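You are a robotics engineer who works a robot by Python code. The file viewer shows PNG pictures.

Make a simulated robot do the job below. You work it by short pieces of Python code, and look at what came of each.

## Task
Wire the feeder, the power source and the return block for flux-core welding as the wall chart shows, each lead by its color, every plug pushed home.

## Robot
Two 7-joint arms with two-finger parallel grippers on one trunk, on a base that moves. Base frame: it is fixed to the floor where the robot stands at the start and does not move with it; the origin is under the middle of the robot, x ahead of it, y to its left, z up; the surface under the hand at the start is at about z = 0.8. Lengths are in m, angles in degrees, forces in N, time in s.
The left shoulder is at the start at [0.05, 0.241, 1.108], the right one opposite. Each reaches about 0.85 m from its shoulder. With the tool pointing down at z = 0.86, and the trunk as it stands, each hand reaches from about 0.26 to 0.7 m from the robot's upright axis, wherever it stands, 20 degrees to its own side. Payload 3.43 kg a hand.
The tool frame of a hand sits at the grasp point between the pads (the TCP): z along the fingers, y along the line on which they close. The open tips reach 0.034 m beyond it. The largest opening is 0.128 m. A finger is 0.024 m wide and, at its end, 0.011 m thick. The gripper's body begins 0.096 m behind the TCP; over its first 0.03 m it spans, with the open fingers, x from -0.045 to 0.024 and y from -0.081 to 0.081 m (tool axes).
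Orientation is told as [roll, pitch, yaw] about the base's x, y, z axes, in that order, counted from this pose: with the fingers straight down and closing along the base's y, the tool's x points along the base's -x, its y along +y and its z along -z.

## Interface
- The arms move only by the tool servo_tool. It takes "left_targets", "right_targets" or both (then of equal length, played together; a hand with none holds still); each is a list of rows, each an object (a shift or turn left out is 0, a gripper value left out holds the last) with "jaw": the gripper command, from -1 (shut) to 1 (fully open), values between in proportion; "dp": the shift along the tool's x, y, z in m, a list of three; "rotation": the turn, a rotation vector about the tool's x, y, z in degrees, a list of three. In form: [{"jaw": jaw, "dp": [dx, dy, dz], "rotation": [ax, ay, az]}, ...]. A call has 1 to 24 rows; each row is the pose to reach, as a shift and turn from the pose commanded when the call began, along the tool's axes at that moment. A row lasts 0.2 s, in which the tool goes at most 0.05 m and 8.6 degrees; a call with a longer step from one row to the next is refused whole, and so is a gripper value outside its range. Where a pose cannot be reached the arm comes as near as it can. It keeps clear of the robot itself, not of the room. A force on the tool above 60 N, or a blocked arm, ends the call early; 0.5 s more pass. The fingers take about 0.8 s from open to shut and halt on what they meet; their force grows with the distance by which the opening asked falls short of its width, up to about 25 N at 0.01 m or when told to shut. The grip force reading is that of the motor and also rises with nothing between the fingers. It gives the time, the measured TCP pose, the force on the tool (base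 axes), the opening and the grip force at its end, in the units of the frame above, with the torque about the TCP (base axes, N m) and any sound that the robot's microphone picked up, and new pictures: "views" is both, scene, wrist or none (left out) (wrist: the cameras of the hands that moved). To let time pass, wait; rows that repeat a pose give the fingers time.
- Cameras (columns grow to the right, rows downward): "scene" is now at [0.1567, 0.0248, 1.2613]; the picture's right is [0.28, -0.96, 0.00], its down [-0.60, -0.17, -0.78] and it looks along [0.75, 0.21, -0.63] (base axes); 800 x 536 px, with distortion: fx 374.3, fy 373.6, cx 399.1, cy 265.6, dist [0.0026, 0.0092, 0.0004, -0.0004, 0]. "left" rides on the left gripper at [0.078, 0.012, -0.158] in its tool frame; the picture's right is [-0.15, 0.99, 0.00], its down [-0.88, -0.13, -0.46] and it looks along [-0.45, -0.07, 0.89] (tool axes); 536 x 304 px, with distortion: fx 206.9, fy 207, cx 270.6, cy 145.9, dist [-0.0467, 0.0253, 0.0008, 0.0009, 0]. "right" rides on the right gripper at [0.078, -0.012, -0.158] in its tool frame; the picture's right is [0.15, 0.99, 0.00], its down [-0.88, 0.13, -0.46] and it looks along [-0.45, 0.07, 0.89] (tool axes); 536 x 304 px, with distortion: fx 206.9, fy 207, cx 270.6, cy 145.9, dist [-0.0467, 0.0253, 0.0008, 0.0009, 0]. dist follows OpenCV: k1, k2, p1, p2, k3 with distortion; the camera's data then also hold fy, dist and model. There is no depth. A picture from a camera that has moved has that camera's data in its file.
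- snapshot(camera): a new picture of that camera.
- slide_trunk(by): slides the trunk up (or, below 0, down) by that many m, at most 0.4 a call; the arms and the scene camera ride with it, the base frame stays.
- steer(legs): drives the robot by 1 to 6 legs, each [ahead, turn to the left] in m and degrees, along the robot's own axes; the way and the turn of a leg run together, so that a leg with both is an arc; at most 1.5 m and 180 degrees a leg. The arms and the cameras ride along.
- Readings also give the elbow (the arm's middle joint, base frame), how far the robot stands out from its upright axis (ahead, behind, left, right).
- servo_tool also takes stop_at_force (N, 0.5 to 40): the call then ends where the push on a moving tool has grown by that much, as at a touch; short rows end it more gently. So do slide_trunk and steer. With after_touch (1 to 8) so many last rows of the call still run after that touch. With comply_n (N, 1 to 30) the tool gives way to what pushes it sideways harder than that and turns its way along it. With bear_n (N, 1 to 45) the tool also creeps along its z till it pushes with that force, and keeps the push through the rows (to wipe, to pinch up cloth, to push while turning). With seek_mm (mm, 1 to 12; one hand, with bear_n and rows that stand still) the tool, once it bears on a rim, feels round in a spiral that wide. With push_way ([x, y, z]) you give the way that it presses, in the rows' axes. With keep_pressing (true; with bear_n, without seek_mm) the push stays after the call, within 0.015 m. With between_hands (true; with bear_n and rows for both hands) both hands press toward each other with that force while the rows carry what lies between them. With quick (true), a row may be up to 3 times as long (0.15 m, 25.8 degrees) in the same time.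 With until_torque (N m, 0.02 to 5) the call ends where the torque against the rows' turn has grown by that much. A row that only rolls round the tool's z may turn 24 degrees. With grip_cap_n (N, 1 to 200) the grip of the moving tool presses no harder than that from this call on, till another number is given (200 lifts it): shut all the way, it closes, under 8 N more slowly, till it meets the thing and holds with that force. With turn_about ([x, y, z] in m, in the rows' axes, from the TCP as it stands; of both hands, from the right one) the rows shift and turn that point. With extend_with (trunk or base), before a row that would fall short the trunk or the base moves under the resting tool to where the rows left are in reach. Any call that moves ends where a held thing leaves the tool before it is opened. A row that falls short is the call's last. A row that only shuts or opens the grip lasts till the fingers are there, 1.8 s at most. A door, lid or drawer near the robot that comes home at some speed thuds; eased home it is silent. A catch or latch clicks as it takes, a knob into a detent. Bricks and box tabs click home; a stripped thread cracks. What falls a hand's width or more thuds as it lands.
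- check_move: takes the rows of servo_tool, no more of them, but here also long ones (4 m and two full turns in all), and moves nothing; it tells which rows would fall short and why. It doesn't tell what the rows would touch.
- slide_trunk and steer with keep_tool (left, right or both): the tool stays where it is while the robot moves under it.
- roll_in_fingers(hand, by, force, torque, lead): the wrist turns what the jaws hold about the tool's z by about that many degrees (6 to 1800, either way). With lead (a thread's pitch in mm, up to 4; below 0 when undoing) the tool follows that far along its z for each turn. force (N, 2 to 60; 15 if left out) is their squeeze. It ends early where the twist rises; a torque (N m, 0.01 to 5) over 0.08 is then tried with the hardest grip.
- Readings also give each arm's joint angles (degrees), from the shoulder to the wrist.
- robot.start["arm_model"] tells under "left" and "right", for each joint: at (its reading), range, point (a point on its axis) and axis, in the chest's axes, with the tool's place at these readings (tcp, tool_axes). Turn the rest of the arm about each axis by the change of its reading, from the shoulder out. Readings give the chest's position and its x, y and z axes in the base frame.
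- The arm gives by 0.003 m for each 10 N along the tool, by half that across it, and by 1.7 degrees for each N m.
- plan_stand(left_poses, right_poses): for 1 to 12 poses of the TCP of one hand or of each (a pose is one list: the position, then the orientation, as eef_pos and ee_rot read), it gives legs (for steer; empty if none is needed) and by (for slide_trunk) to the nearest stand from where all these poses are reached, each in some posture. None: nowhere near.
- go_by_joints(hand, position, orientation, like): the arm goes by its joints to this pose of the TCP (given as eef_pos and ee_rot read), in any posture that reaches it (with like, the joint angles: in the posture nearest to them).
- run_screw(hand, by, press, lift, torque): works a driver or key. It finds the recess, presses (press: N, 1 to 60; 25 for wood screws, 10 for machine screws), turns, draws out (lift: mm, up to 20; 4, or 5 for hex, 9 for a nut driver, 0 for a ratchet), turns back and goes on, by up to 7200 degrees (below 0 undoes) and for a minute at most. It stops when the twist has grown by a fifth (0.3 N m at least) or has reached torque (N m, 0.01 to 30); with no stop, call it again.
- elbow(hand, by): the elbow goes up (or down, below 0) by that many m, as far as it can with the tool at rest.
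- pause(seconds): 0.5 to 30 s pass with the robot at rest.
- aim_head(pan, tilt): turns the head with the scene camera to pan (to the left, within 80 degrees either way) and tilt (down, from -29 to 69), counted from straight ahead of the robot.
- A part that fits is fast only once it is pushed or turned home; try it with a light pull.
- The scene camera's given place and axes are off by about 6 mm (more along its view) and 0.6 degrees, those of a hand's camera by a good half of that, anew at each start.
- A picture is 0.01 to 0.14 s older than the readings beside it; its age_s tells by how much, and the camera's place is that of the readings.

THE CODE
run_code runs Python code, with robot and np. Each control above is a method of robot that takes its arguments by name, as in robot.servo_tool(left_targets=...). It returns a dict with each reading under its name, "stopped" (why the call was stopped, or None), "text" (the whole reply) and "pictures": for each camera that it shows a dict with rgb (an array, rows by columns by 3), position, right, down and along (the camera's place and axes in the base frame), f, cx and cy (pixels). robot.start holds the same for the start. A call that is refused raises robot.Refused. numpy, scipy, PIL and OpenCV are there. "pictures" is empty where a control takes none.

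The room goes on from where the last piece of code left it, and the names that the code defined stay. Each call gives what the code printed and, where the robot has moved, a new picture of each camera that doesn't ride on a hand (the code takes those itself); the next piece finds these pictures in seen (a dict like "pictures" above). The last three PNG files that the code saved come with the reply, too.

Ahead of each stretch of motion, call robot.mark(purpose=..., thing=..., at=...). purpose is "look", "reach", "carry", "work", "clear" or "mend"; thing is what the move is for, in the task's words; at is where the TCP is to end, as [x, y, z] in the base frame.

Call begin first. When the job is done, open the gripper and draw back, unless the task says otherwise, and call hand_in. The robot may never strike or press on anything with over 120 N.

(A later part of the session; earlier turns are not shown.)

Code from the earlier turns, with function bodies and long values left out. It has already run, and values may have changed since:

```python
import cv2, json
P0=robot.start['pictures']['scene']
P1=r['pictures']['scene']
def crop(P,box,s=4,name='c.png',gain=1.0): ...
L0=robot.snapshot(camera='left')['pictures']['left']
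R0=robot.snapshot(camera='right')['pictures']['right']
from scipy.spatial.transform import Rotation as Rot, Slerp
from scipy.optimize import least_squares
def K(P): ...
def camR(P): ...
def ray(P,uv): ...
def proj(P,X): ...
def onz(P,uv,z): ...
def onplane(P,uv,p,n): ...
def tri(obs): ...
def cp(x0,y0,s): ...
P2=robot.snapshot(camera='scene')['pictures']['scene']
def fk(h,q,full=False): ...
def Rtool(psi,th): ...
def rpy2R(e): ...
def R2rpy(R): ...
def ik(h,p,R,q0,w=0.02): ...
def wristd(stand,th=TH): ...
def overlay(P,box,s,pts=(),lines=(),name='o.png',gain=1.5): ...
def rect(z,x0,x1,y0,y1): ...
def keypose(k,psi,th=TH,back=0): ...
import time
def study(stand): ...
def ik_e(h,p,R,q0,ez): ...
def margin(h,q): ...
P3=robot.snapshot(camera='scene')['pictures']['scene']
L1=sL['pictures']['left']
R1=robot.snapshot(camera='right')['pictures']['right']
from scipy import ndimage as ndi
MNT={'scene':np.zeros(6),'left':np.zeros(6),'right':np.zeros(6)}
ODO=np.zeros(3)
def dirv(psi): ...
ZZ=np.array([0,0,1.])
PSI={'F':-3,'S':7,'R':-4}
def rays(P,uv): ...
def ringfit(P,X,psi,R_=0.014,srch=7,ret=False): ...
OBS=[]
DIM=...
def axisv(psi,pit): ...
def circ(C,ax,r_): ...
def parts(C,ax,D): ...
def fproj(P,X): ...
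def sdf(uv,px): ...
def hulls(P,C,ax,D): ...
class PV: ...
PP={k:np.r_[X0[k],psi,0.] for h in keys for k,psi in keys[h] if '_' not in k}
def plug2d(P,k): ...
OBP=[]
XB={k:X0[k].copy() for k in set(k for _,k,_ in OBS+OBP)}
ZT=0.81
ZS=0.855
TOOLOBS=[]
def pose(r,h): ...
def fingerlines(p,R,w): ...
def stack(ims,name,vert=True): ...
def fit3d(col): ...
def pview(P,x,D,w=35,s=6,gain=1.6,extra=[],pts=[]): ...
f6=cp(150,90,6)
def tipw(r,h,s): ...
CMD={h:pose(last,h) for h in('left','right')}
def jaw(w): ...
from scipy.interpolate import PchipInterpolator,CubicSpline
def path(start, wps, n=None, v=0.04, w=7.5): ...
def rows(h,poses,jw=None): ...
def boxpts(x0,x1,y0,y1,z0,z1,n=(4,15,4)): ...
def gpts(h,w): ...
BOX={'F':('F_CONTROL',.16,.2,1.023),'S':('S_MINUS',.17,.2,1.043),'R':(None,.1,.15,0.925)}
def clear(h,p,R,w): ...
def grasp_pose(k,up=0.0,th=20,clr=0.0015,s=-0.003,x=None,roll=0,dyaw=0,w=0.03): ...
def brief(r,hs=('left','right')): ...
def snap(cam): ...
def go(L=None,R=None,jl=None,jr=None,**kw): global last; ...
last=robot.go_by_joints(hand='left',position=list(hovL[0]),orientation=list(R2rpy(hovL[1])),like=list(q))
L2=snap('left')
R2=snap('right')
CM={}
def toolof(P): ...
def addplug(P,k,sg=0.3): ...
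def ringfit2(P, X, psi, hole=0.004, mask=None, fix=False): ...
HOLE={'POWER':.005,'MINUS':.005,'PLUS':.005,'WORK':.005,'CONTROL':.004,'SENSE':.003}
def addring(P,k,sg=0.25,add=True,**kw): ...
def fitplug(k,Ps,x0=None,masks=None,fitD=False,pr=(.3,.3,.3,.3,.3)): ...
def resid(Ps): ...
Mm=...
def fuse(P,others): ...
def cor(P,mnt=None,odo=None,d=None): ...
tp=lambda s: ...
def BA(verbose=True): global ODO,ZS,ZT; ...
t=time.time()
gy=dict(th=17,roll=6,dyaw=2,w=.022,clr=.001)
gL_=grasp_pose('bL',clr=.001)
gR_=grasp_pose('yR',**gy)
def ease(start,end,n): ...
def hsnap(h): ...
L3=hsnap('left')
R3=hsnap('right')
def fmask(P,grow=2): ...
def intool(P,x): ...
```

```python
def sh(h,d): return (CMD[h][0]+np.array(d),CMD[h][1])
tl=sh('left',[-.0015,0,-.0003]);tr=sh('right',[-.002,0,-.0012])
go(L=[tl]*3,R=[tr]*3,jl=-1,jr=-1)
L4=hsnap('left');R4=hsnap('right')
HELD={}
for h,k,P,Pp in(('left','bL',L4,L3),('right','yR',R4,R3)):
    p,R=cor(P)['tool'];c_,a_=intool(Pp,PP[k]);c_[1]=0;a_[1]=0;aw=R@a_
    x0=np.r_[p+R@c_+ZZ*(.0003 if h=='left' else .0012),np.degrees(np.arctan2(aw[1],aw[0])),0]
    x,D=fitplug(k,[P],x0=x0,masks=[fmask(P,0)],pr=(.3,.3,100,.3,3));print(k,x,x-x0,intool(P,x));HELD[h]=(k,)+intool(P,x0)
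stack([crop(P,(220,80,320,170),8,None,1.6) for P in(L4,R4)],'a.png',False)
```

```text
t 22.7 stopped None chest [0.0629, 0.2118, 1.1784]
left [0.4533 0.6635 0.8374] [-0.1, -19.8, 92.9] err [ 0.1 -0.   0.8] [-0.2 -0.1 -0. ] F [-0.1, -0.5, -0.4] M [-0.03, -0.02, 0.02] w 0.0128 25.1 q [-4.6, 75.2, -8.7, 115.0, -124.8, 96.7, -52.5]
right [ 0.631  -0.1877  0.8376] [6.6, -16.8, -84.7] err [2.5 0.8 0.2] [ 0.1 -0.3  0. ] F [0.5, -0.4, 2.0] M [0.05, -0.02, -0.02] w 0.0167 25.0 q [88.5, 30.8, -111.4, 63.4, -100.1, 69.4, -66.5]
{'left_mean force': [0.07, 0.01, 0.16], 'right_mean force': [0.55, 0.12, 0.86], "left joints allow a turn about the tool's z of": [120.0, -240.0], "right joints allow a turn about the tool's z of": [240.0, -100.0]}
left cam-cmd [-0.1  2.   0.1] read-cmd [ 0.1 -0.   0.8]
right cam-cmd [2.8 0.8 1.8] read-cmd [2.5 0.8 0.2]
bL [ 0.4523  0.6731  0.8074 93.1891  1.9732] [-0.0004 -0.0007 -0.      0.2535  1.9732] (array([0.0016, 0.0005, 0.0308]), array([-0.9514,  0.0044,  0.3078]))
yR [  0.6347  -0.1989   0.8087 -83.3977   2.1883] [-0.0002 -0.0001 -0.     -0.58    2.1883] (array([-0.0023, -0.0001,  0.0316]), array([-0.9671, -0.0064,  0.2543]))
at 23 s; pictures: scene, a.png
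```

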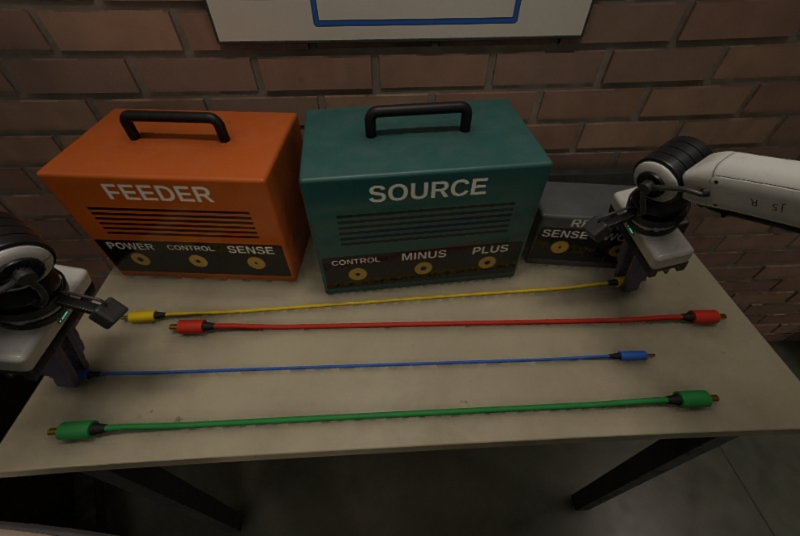

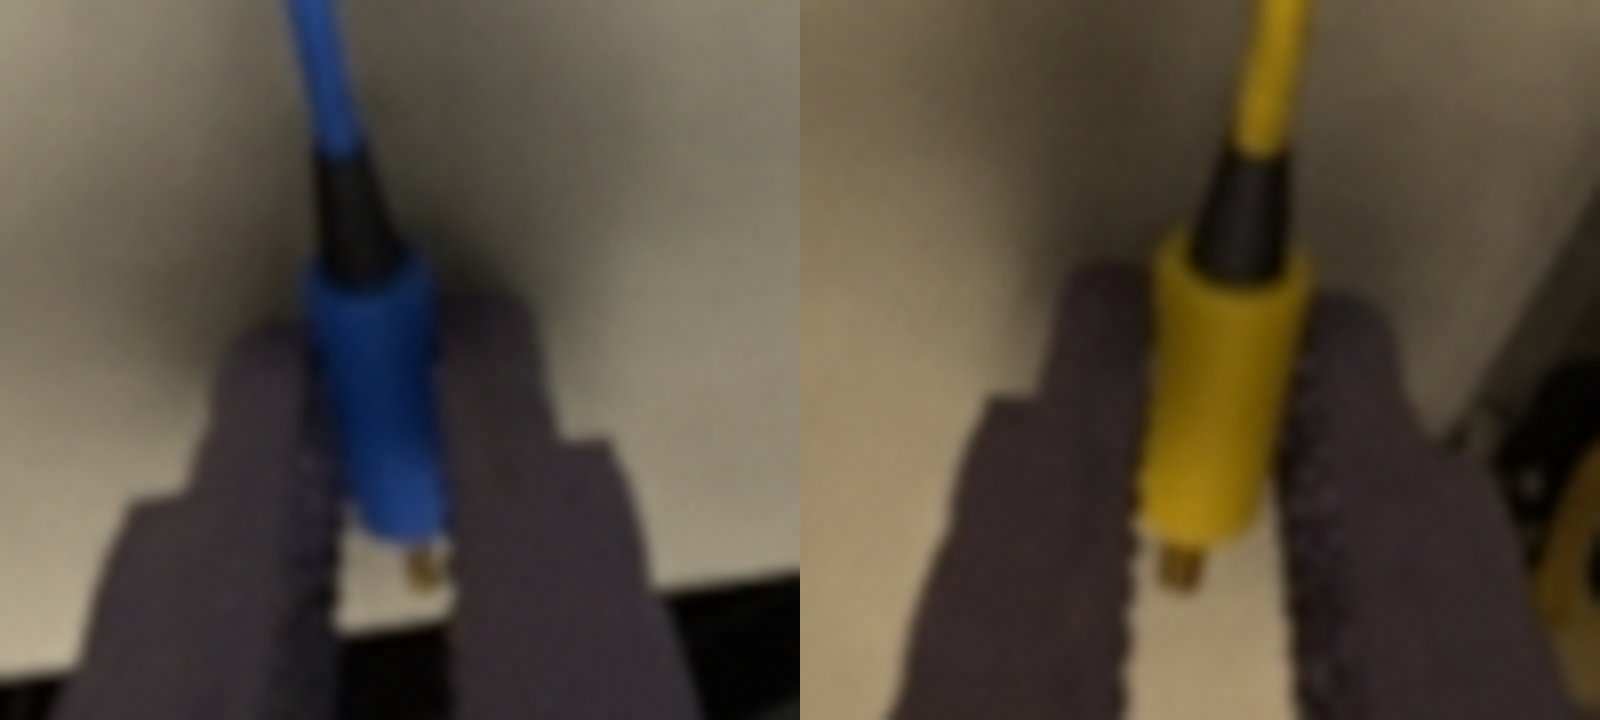

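```python
CMD['right']=sh('right',[.0022,.001,.0006]);CMD['left']=sh('left',[.0008,.0008,.0002])
def tiplen(k): D=DIM[k[0]];return D[1]/2+D[3]
def held_pose(h,C,psi,pit=0):
    k,c_,a_=HELD[h];th=np.degrees(np.arctan2(a_[2],-a_[0]));R=Rtool(psi-np.degrees(np.arcsin(a_[1])),th+pit);return np.array(C)-R@c_,R
def sock_pose(h,s,gap):
    n=dirv(PSI[s[0]]);return held_pose(h,XB[s]-n*(gap+tiplen(HELD[h][0])),PSI[s[0]])
def steps(h,ps):
    q=[CMD[h]]+ps;return round(max(np.linalg.norm(a_[0]-b_[0]) for a_,b_ in zip(q,q[1:])),3),round(max(np.degrees(Rot.from_matrix(a_[1].T@b_[1]).magnitude()) for a_,b_ in zip(q,q[1:])),1)
def path(start,wps,n=None,v=0.04,w=7.0,e=0.35):
    ps=np.array([start[0]]+[x[0] for x in wps]);Rs=Rot.from_matrix([start[1]]+[x[1] for x in wps])
    d=np.maximum(np.linalg.norm(np.diff(ps,axis=0),axis=1)/v,np.degrees((Rs[:-1].inv()*Rs[1:]).magnitude())/w)+1e-3
    s=np.r_[0,np.cumsum(d)];ip=PchipInterpolator(s,ps);sl=Slerp(s,Rs)
    n=n or min(24,int(np.ceil(s[-1]))+2);wt=np.ones(n);wt[0]=.5;wt[-1]=.3;wt[-2]=.7;u=np.minimum(np.cumsum(wt)/wt.sum()*s[-1],s[-1])
    return [(p,R) for p,R in zip(ip(u),sl(u).as_matrix())]
def minclear(h,ps,w): return min(min(clear(h,p,R,w).values()) for p,R in ps)
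pl=path(CMD['left'],[held_pose('left',[.455,.655,.86],88),held_pose('left',[.49,.54,.92],45),held_pose('left',[.55,.455,.875],3),sock_pose('left','F_SENSE',.015)],n=24)
pr=path(CMD['right'],[sh('right',[-.025,.015,.05]),held_pose('right',[.47,-.03,.95],-50),held_pose('right',[.44,.17,.95],-8),held_pose('right',[.51,.258,.88],7.4),sock_pose('right','S_CONTROL',.015)],n=24)
print(steps('left',pl),steps('right',pr),minclear('left',pl,.013),minclear('right',pr,.017))
ck=robot.check_move(left_targets=rows('left',pl),right_targets=rows('right',pr))['text'];print(ck)
if ck.startswith('every row'):
    robot.mark(purpose='carry',thing='blue plug to feeder SENSE, yellow plug to source CONTROL',at=list(pl[-1][0]))
    go(L=pl,R=pr)
    L5=hsnap('left');R5=hsnap('right');P5=snap('scene')
    stack([crop(P,(0,0,536,230),3,None,1.3) for P in(L5,R5)],'a.png')
```

```text
(np.float64(0.028), np.float64(4.6)) (np.float64(0.038), np.float64(5.6)) (0.036, 'F') (0.0187, 'R')
every row is in reach
t 24.0 stopped stopped in row 5 (left hand): the held thing left the tool; the commanded pose is now the measured one chest [0.0632, 0.2118, 1.1785]
left [0.455  0.6278 0.9062] [0.0, -20.1, 81.1] err [-123.4  177.2   26.9] [ 0.1 -0.2 83.2] F [0.2, 0.3, 0.6] M [-0.02, -0.03, 0.0] w 0.0001 17.5 q [4.0, 80.4, -9.5, 124.9, -117.6, 102.5, -56.8]
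right [ 0.5683 -0.1458  0.9219] [4.6, -17.4, -75.7] err [  15.6 -411.3   42.6] [  3.7  -3.1 -81.7] F [1.0, 0.2, -0.7] M [-0.02, 0.01, -0.01] w 0.0167 25.1 q [100.2, 40.5, -110.6, 90.7, -100.1, 79.9, -61.6]
{"left joints allow a turn about the tool's z of": [110.0, -230.0], "right joints allow a turn about the tool's z of": [240.0, -110.0], 'stopped in row 5 (left hand)': 'the held thing left the tool; the commanded pose is now the measured one'}
left cam-cmd [-0.9  1.4 -2.1] read-cmd [0. 0. 0.]
right cam-cmd [-0.6  0.6  0.9] read-cmd [0. 0. 0.]
at 24 s; pictures: scene, a.png
```

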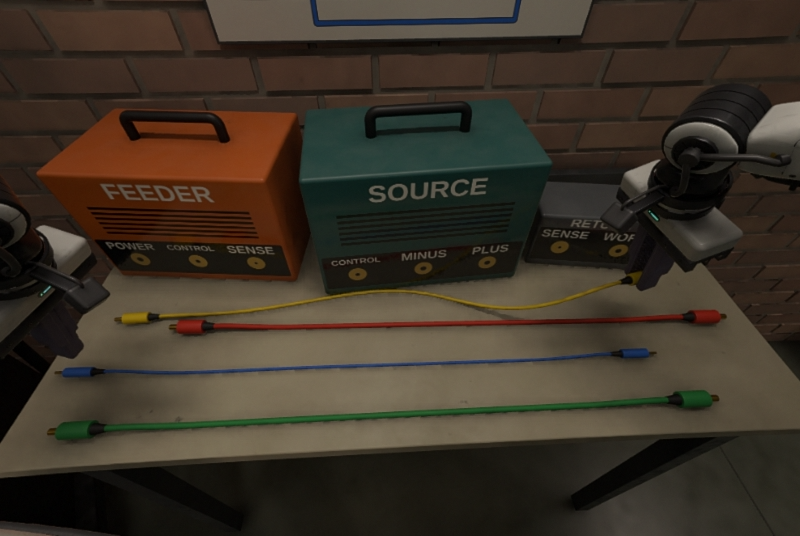

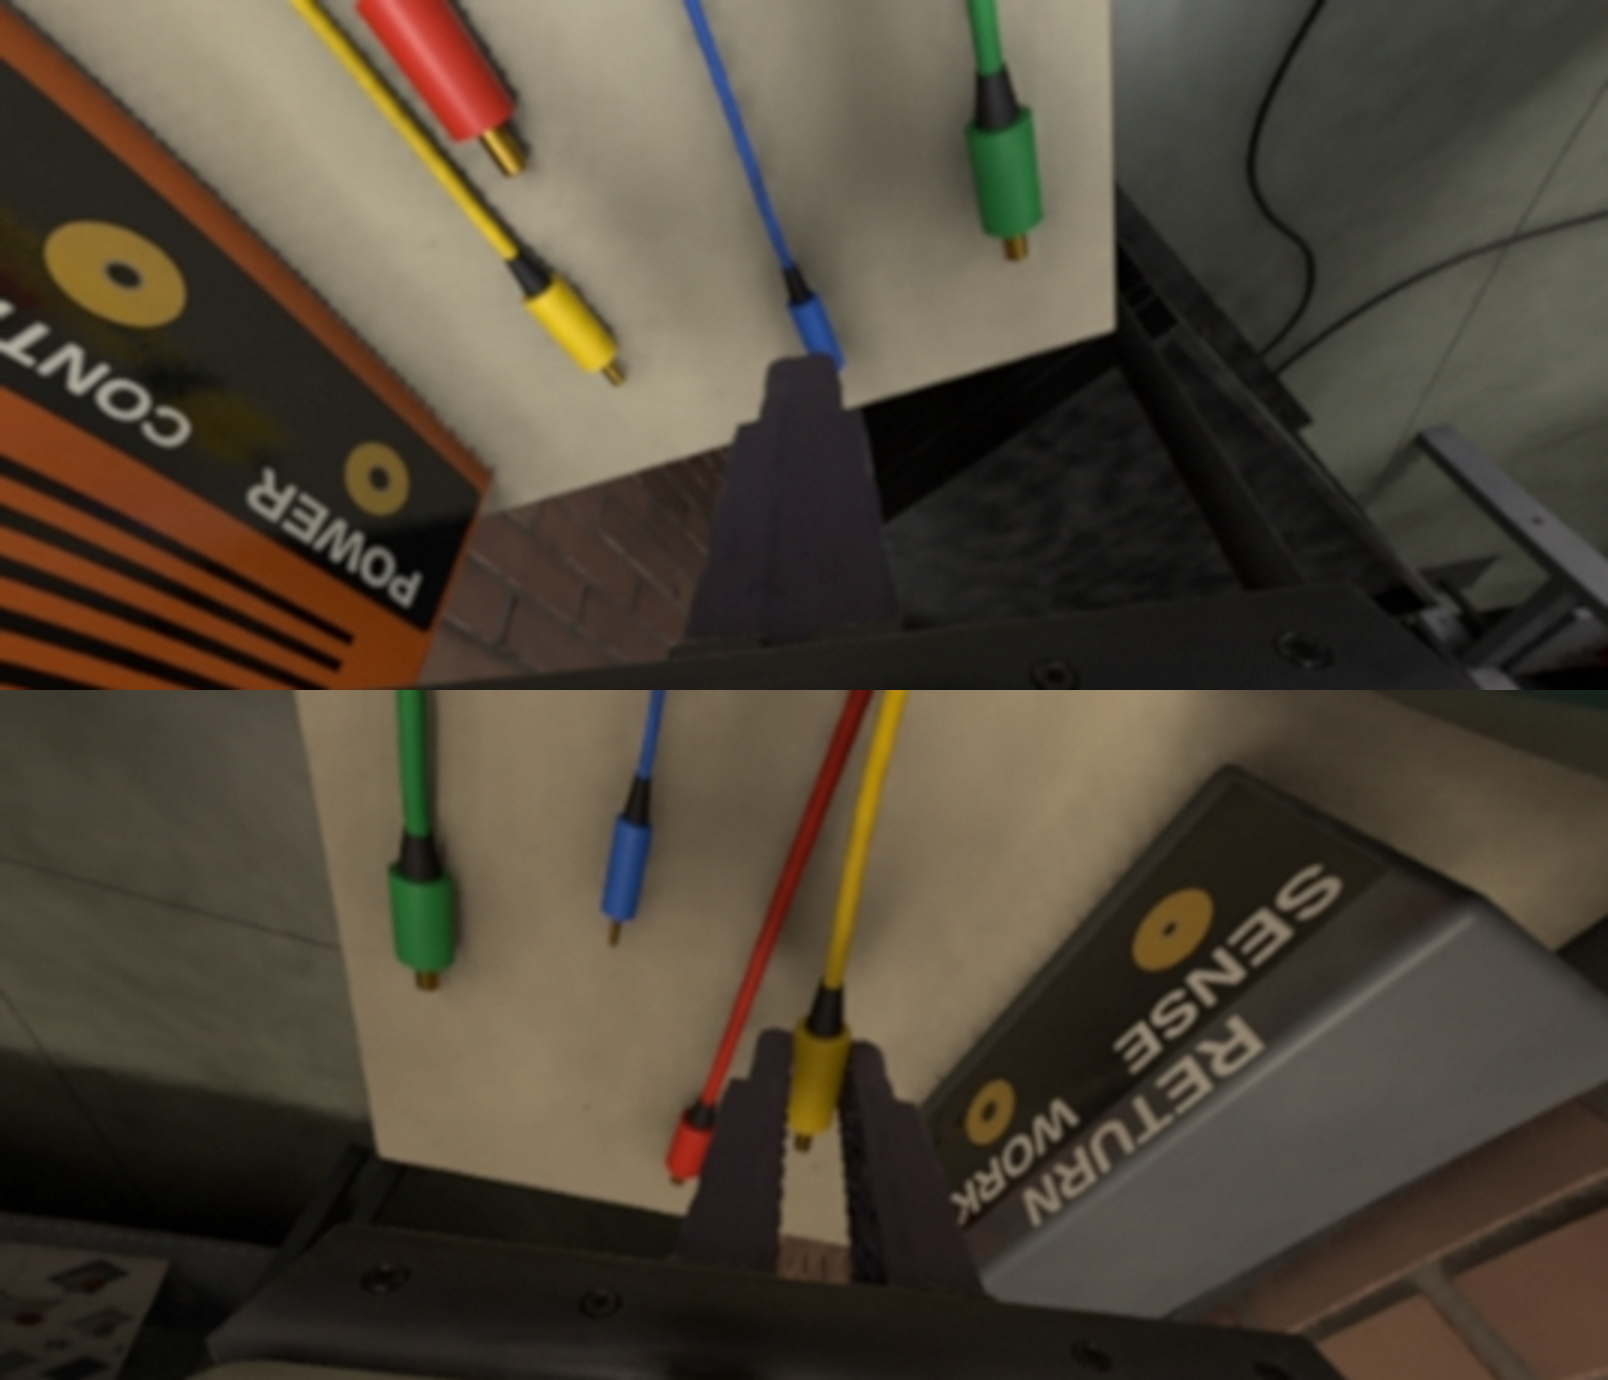

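```python
stack([crop(P,(220,80,320,170),8,None,1.6) for P in(R4,R5)],'a.png',False)
def heldx(P):
    k,c_,a_=HELD[P['cam']];p,R=cor(P)['tool'];aw=R@a_;return np.r_[p+R@c_,np.degrees(np.arctan2(aw[1],aw[0])),np.degrees(np.arcsin(aw[2]))]
addring(L5,'F_POWER');addring(L5,'F_CONTROL');addplug(L5,'gL');addring(R5,'R_SENSE');addring(R5,'R_WORK');addplug(R5,'gR')
BA(False)
for h,P in(('left',L5),('right',R5)): print(h,(cor(P)['tool'][0]-CMD[h][0])*1e3)
for P in (R4,R5):
    x0=heldx(P);x,D=fitplug('yR',[P],x0=x0,masks=[fmask(P,0)]);print(x-x0,intool(P,x))
for k in('bL','yL','bR'):
    xa,_=fitplug(k,[P3],pr=(.3,.3,300,.3,300));xb=xa.copy();xb[1]+={'bL':-.004,'yL':.01,'bR':-.004}[k]
    xb,_=fitplug(k,[P5],x0=xb,pr=(.3,.3,300,.3,300));print(k,xa,xb);PP[k]=PP[k]+(xb-xa)*[1,1,0,1,0]
x,D=fitplug('bL',[L5],masks=[fmask(L5,1)],pr=(.3,.3,300,.3,300));print(x,PP['bL'])
stack([overlay(cor(P5),(30,300,110,380),10,lines=fingerlines(*cor(L5)['tool'],0),name=None,gain=3),overlay(cor(P5),(600,230,680,310),10,lines=fingerlines(*cor(R5)['tool'],.0167),name=None,gain=3)],'b.png',False)
```

```text
left F_POWER d mm [0.  0.7 0.4] [15.2  5.1] 1.4
left F_CONTROL d mm [0.  0.2 0.2] [15.2  4.4] 4.2
left gL [0.5 0.6] [ 0.6  0.7  0.8 -0.7] 2.7
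right R_SENSE d mm [0.1 0.9 0.5] [15.2  2.3] 1.6
right R_WORK d mm [0.  0.4 0.4] [15.3  4.3] 1.8
right gR [0.1 0.3] [ 0.1  0.3 -0.5  0.2] 3.3
scene [ 3.1  3.2 -6.2] [0.04 0.23 0.29] [1.  1.  0.6]
left [ 1.7 -1.3  8.9] [-0.12  0.2   0.01] [0.7 0.6 0.7]
right [-0.7  3.7 -0.4] [-0.11 -0.02 -0.02] [0.6 0.7 0.7]
zt 0.8003 0.0009 zs 0.8501 rms 0.49 {'F': -2.07, 'S': 7.41, 'R': -4.63}
left [-0.0811  0.2388 -1.1779]
right [-0.3404 -0.0337  0.0018]
[ 0.0013 -0.0042 -0.0049 -0.9457  4.6157] (array([-0.0048,  0.0004,  0.0376]), array([-0.9771, -0.0081,  0.2127]))
[ 0.0038 -0.0082 -0.0096 -0.6889  7.3837] (array([-0.0077,  0.0009,  0.0435]), array([-0.9861, -0.0026,  0.1661]))
bL [ 0.4543  0.6735  0.8066 92.6609  0.0106] [ 0.458   0.67    0.8066 91.8976  0.0137]
yL [ 0.5545  0.6222  0.8086 97.1216  2.178 ] [ 0.5514  0.6308  0.8086 96.8785  2.1676]
bR [  0.4905  -0.149    0.8064 -87.866    0.0011] [  0.4944  -0.1528   0.8064 -87.8573   0.0043]
[ 0.458   0.6693  0.8066 91.8561  0.0033] [ 0.4577  0.67    0.8066 92.1037  0.    ]
at 24 s; pictures: a.png, b.png
```

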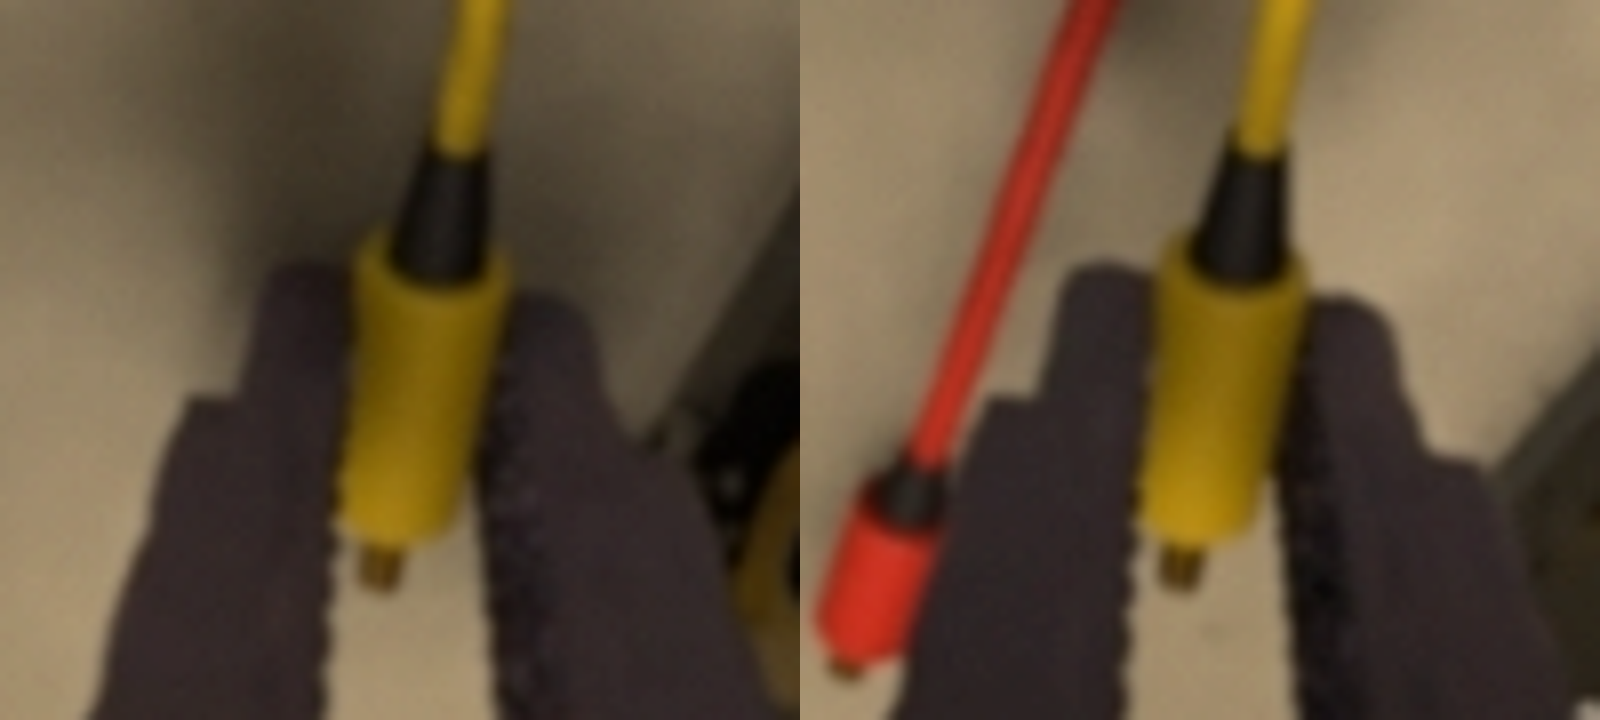

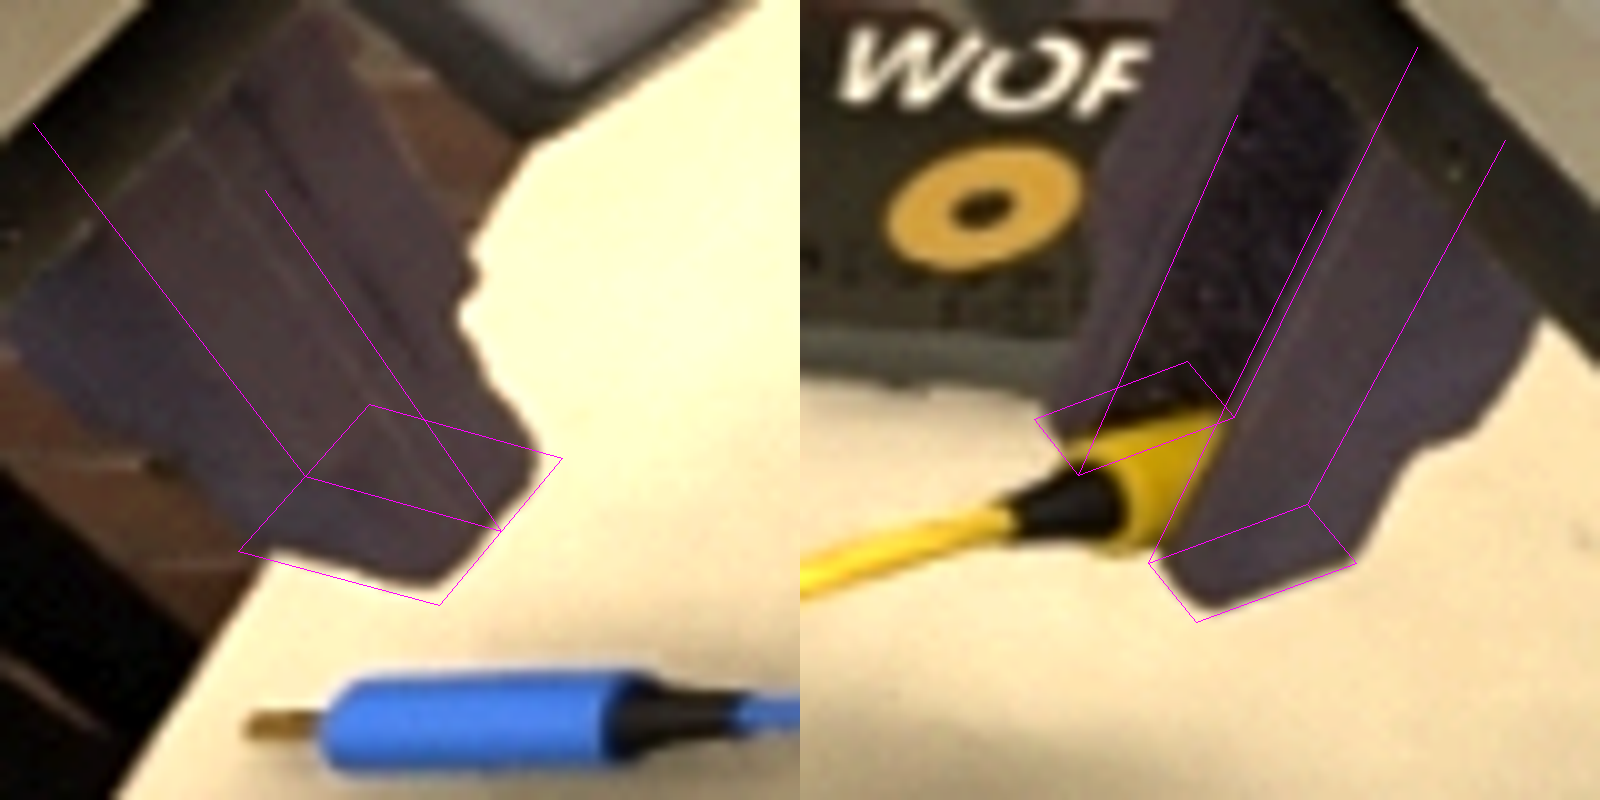

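```python
RING=.0151;HOLE.update(POWER=.0048,MINUS=.0048,PLUS=.0048,WORK=.0048,CONTROL=.0038,SENSE=.0025)
for h,P in(('left',L5),('right',R5)): CMD[h]=cor(P)['tool']
PP['bL'][:2]=[.4579,.6695];PP['bL'][3]=92
g=grasp_pose('bL',th=14,clr=-.0005,s=-.003)
pl=path(CMD['left'],[(g[0]+[0,-.004,.035],g[1]),(g[0]+[0,0,.012],g[1]),g],n=8)
robot.mark(purpose='mend',thing='blue lead, left plug',at=list(g[0]))
go(L=pl+[g]*2,jl=jaw(.028))
L6=hsnap('left')
x,D=fitplug('bL',[L6],masks=[fmask(L6)],pr=(.3,.3,300,.3,300));print(x,intool(L6,x))
addplug(L6,'gL');addring(L6,'F_POWER');BA(False);print((cor(L6)['tool'][0]-CMD['left'][0])*1e3,intool(L6,PP['bL']))
stack([crop(P,(220,80,320,170),8,None,1.6) for P in(L3,L6)],'a.png',False)
```

```text
t 26.3 stopped None chest [0.0631, 0.2117, 1.1783]
left [0.4587 0.6583 0.8364] [0.0, -14.1, 91.7] err [ 0.4 -1.   0.8] [ 0.1  0.  -0.3] F [0.9, 0.5, 0.5] M [0.01, 0.01, -0.02] w 0.028 0.1 q [-6.0, 83.6, -11.3, 113.6, -114.6, 85.2, -52.8]
{'left_mean force': [0.08, 0.15, -0.04], 'right_mean force': [0.13, -0.23, -0.59], "left joints allow a turn about the tool's z of": [120.0, -250.0]}
left cam-cmd [-1.1 -0.6  0.7] read-cmd [ 0.4 -1.   0.8]
[ 0.4581  0.6694  0.8066 92.259   0.0144] (array([-0.0031, -0.0004,  0.0313]), array([-0.9698,  0.0071,  0.2437]))
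left gL [-0.1 -0.6] [ 0.1 -0.3 -0.4 -0.5] 4.6
left F_POWER d mm [0.  0.1 0. ] [15.2  5.5] 1.7
scene [ 3.1  3.3 -6.2] [0.05 0.23 0.29] [1.  1.  0.6]
left [ 1.7 -1.3  8.9] [-0.12  0.2   0.02] [0.7 0.6 0.7]
right [-0.7  3.7 -0.3] [-0.11 -0.02 -0.02] [0.6 0.7 0.7]
zt 0.8002 0.0008 zs 0.8501 rms 0.49 {'F': -2.08, 'S': 7.41, 'R': -4.63}
[-0.2279 -0.3508  0.6176] (array([-0.003 , -0.0002,  0.0314]), array([-0.9697,  0.0037,  0.2443]))
at 26 s; pictures: scene, a.png
```

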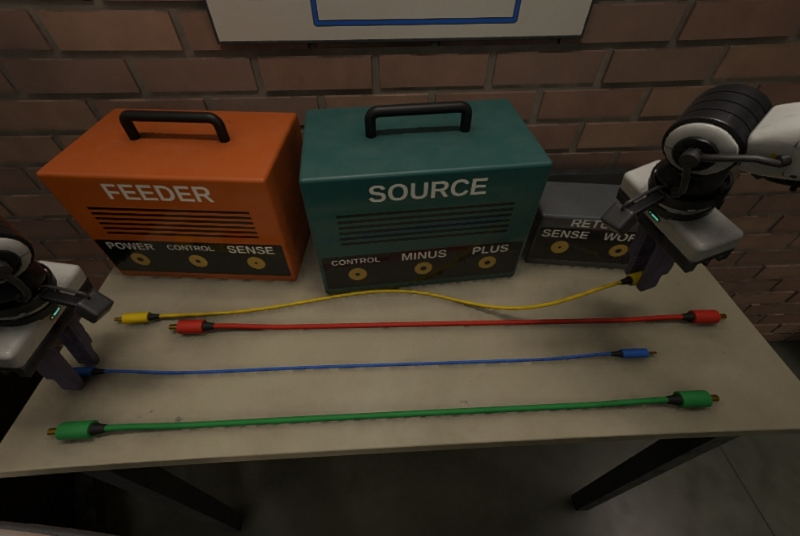

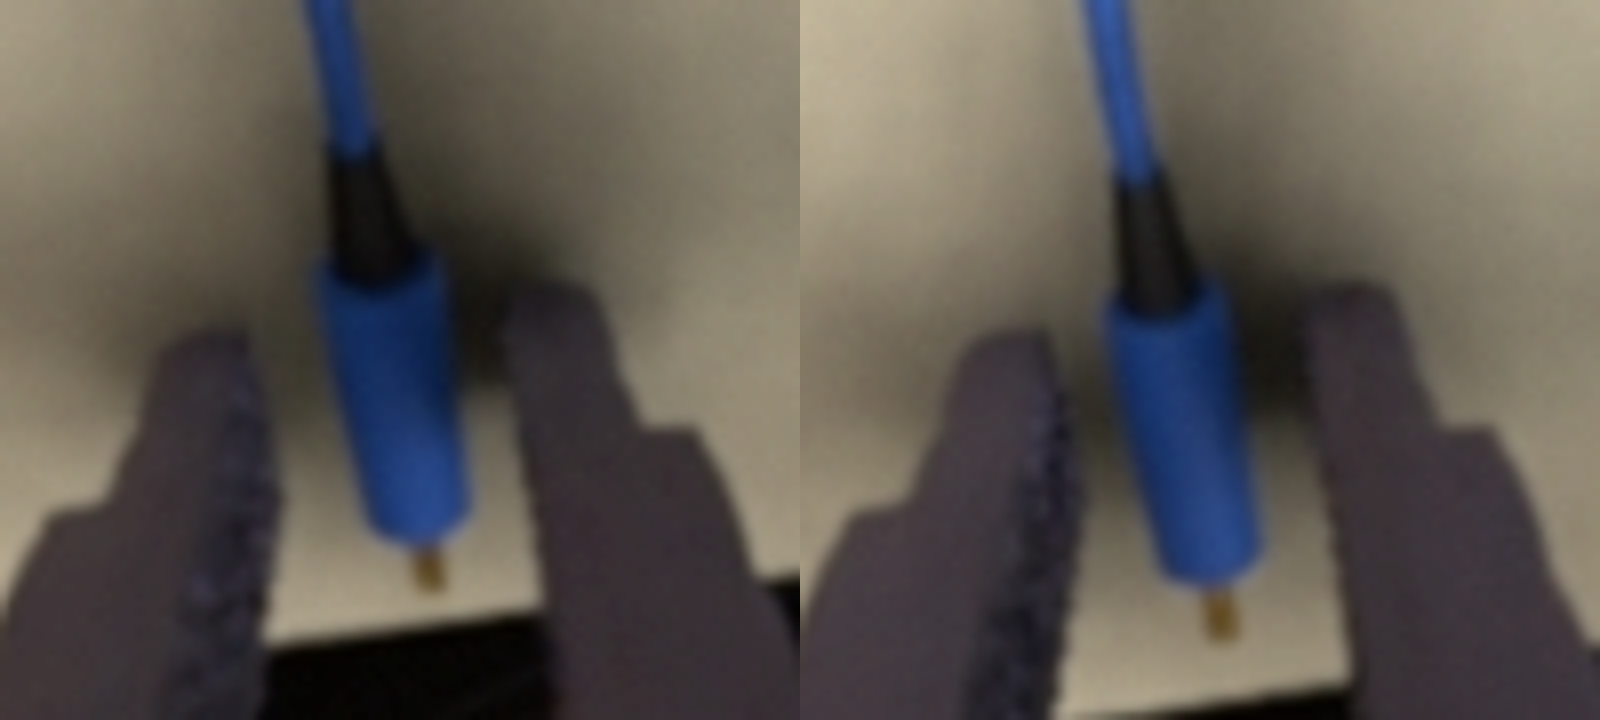

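```python
z0=CMD['left']
go(L=[sh('left',[0,0,-.0007*i]) for i in range(1,9)],stop_at_force=2.0)
print(z0[0])
L6=hsnap('left')
x,D=fitplug('bL',[L6],masks=[fmask(L6)],pr=(.3,.3,300,.3,300));print(x,intool(L6,x))
addplug(L6,'gL');addring(L6,'F_POWER');BA(False);print((cor(L6)['tool'][0]-z0[0])*1e3,intool(L6,PP['bL']))
```

```text
t 27.4 stopped stopped in row 3 (left hand): the force on the tool changed by as much as was asked; the commanded pose now lies on the row's line, as far along as the tool got chest [0.0631, 0.2117, 1.1783]
left [0.4587 0.6583 0.8359] [0.0, -14.2, 91.7] err [ 0.4 -1.   5.9] [ 0.2  0.  -0.3] F [-1.3, -0.1, 0.1] M [0.01, 0.0, 0.0] w 0.028 0.1 q [-5.8, 83.4, -11.4, 113.6, -114.8, 85.4, -52.9]
{"left joints allow a turn about the tool's z of": [120.0, -250.0], 'stopped in row 3 (left hand)': "the force on the tool changed by as much as was asked; the commanded pose now lies on the row's line, as far along as the tool got"}
[0.4583 0.6593 0.8356]
left cam-cmd [-0.3  1.8  1. ] read-cmd [0. 0. 0.]
[ 0.4587  0.67    0.8066 92.1611  0.0145] (array([-0.0034, -0.0004,  0.0315]), array([-0.9694,  0.0075,  0.2455]))
left gL [-0.6  0.3] [-0.4  0.4 -0.5 -0.7] 4.2
left F_POWER d mm [-0.  -0.5  1.1] [15.2  5.5] 1.6
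scene [ 3.1  3.3 -6.2] [0.05 0.23 0.29] [1.  1.  0.6]
left [ 1.7 -1.3  9. ] [-0.13  0.2   0.03] [0.7 0.6 0.7]
right [-0.7  3.7 -0.4] [-0.12 -0.02 -0.01] [0.6 0.7 0.7]
zt 0.8003 0.0008 zs 0.8502 rms 0.48 {'F': -2.09, 'S': 7.41, 'R': -4.64}
[-0.186  -0.3385  0.1553] (array([-0.0031, -0.0002,  0.031 ]), array([-0.9694,  0.0043,  0.2455]))
at 27 s; pictures: scene
```

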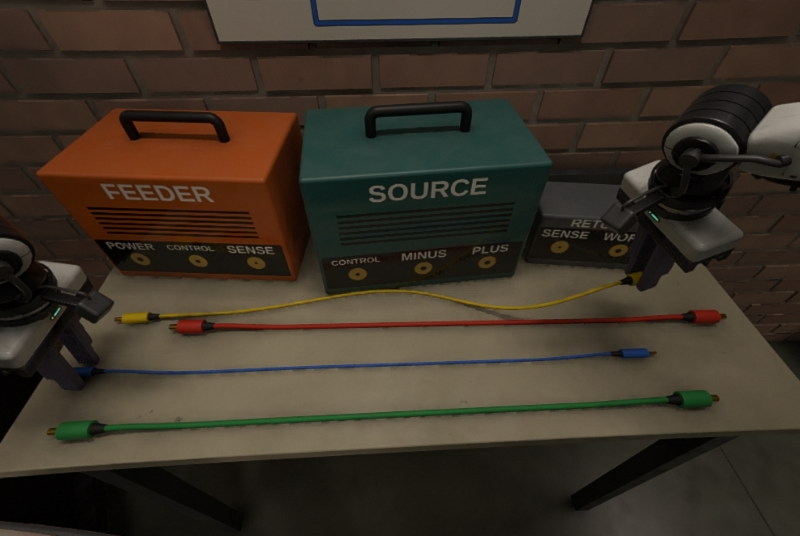

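```python
CMD['left']=(z0[0]+[-.0002,-.0003,0],z0[1])
go(L=[sh('left',[0,0,-.0002])]*3,jl=-1)
L7=hsnap('left')
robot.mark(purpose='carry',thing='blue plug to feeder SENSE',at=list(sh('left',[0,-.004,.03])[0]))
go(L=ease(CMD['left'],sh('left',[0,-.003,.03]),5))
L8=hsnap('left')
stack([crop(P,(235,85,305,165),8,None,1.6) for P in(L6,L7,L8)],'a.png',False)
```

```text
t 28.8 stopped None chest [0.0631, 0.2117, 1.1783]
left [0.4581 0.6592 0.8359] [0.0, -14.2, 91.7] err [0.  0.2 0.5] [ 0.2  0.  -0.3] F [0.2, -0.3, -0.5] M [0.01, -0.03, 0.0] w 0.0126 24.6 q [-5.3, 82.9, -11.5, 113.4, -115.1, 85.9, -53.2]
{'left_mean force': [0.48, 0.09, 0.43], 'right_mean force': [-0.17, 0.33, -0.48], "left joints allow a turn about the tool's z of": [120.0, -250.0]}
left cam-cmd [-0.1  0.2  0.4] read-cmd [0.  0.2 0.5]
t 30.1 stopped None chest [0.0631, 0.2117, 1.1783]
left [0.4585 0.6561 0.8654] [0.0, -14.2, 91.7] err [ 0.4  0.1 -0. ] [ 0.2  0.  -0.3] F [1.2, -0.9, 0.1] M [0.0, 0.02, -0.01] w 0.0126 24.5 q [-6.1, 88.5, -9.3, 115.5, -109.5, 85.4, -51.8]
{"left joints allow a turn about the tool's z of": [120.0, -240.0]}
left cam-cmd [-0.3  0.9 -0.3] read-cmd [ 0.4  0.1 -0. ]
at 30 s; pictures: scene, a.png
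```

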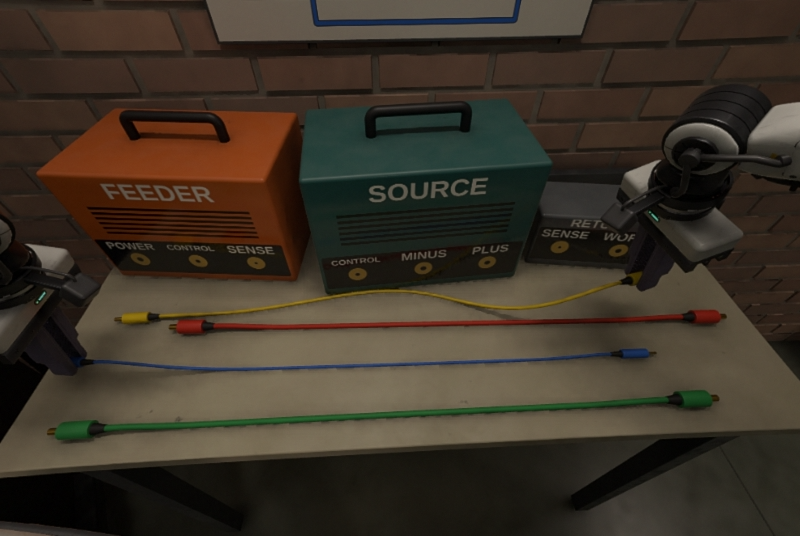

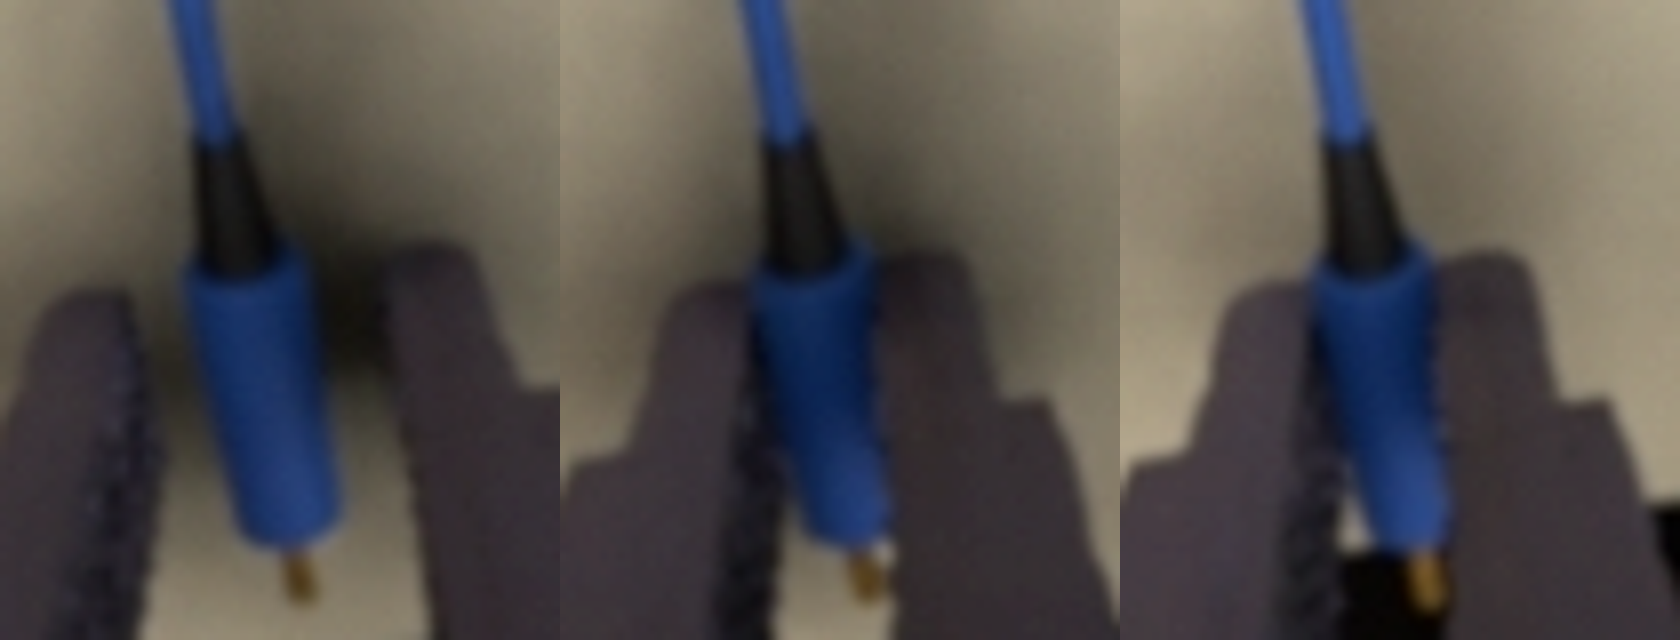

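```python
c_,a_=intool(L6,PP['bL']);c_[1]=0;a_[1]=0;HELD['left']=('bL',c_,a_)
pl=path(CMD['left'],[held_pose('left',[.46,.63,.89],80),held_pose('left',[.49,.54,.92],45),held_pose('left',[.55,.455,.875],3),sock_pose('left','F_SENSE',.015)],n=24)
pr=path(CMD['right'],[held_pose('right',[.46,-.04,.97],-50),held_pose('right',[.43,.17,.96],-8),held_pose('right',[.51,.258,.88],7.4),sock_pose('right','S_CONTROL',.015)],n=24)
print(steps('left',pl),steps('right',pr),minclear('left',pl,.013),minclear('right',pr,.017),clear('left',*sock_pose('left','F_SENSE',-.015),.013))
ck=robot.check_move(left_targets=rows('left',pl),right_targets=rows('right',pr))['text'];print(ck)
if ck.startswith('every row'):
    robot.mark(purpose='carry',thing='blue plug to feeder SENSE, yellow plug to source CONTROL',at=list(pl[-1][0]))
    go(L=pl,R=pr)
    L9=hsnap('left');R9=hsnap('right');P9=snap('scene')
    stack([crop(P,(0,0,536,230),3,None,1.3) for P in(L9,R9)],'a.png')
```

```text
(np.float64(0.027), np.float64(4.3)) (np.float64(0.033), np.float64(4.9)) (0.0398, 'F') (0.0391, 'S') {'body': (0.0098, 'F'), 'wrist': (0.0264, 'F'), 'cam': (0.1199, 'F'), 'fing': (0.0098, 'F')}
every row is in reach
t 35.4 stopped None chest [0.0631, 0.2117, 1.1785]
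left [0.5759 0.4496 0.8786] [0.1, -14.6, -2.2] err [-1.3 -1.  -1. ] [ 0.1 -0.4 -0.1] F [0.9, 0.7, -0.1] M [0.03, -0.01, 0.03] w 0.0126 24.7 q [43.6, 56.1, -45.3, 111.2, -122.3, 91.9, -132.2]
right [0.5501 0.266  0.8779] [0.1, -17.0, 7.2] err [-2.4  0.4 -1.9] [ 0.1 -0.  -0.2] F [-0.5, 0.7, -0.4] M [-0.04, 0.01, 0.0] w 0.0165 25.1 q [91.7, -7.5, -106.0, 76.6, -101.2, 68.9, -107.1]
{"left joints allow a turn about the tool's z of": [40.0, -320.0], "right joints allow a turn about the tool's z of": [300.0, -60.0]}
left cam-cmd [-0.3 -0.8 -0.5] read-cmd [-1.3 -1.  -1. ]
right cam-cmd [-1.  -0.5 -0.4] read-cmd [-2.4  0.4 -1.9]
at 35 s; pictures: scene, a.png
```

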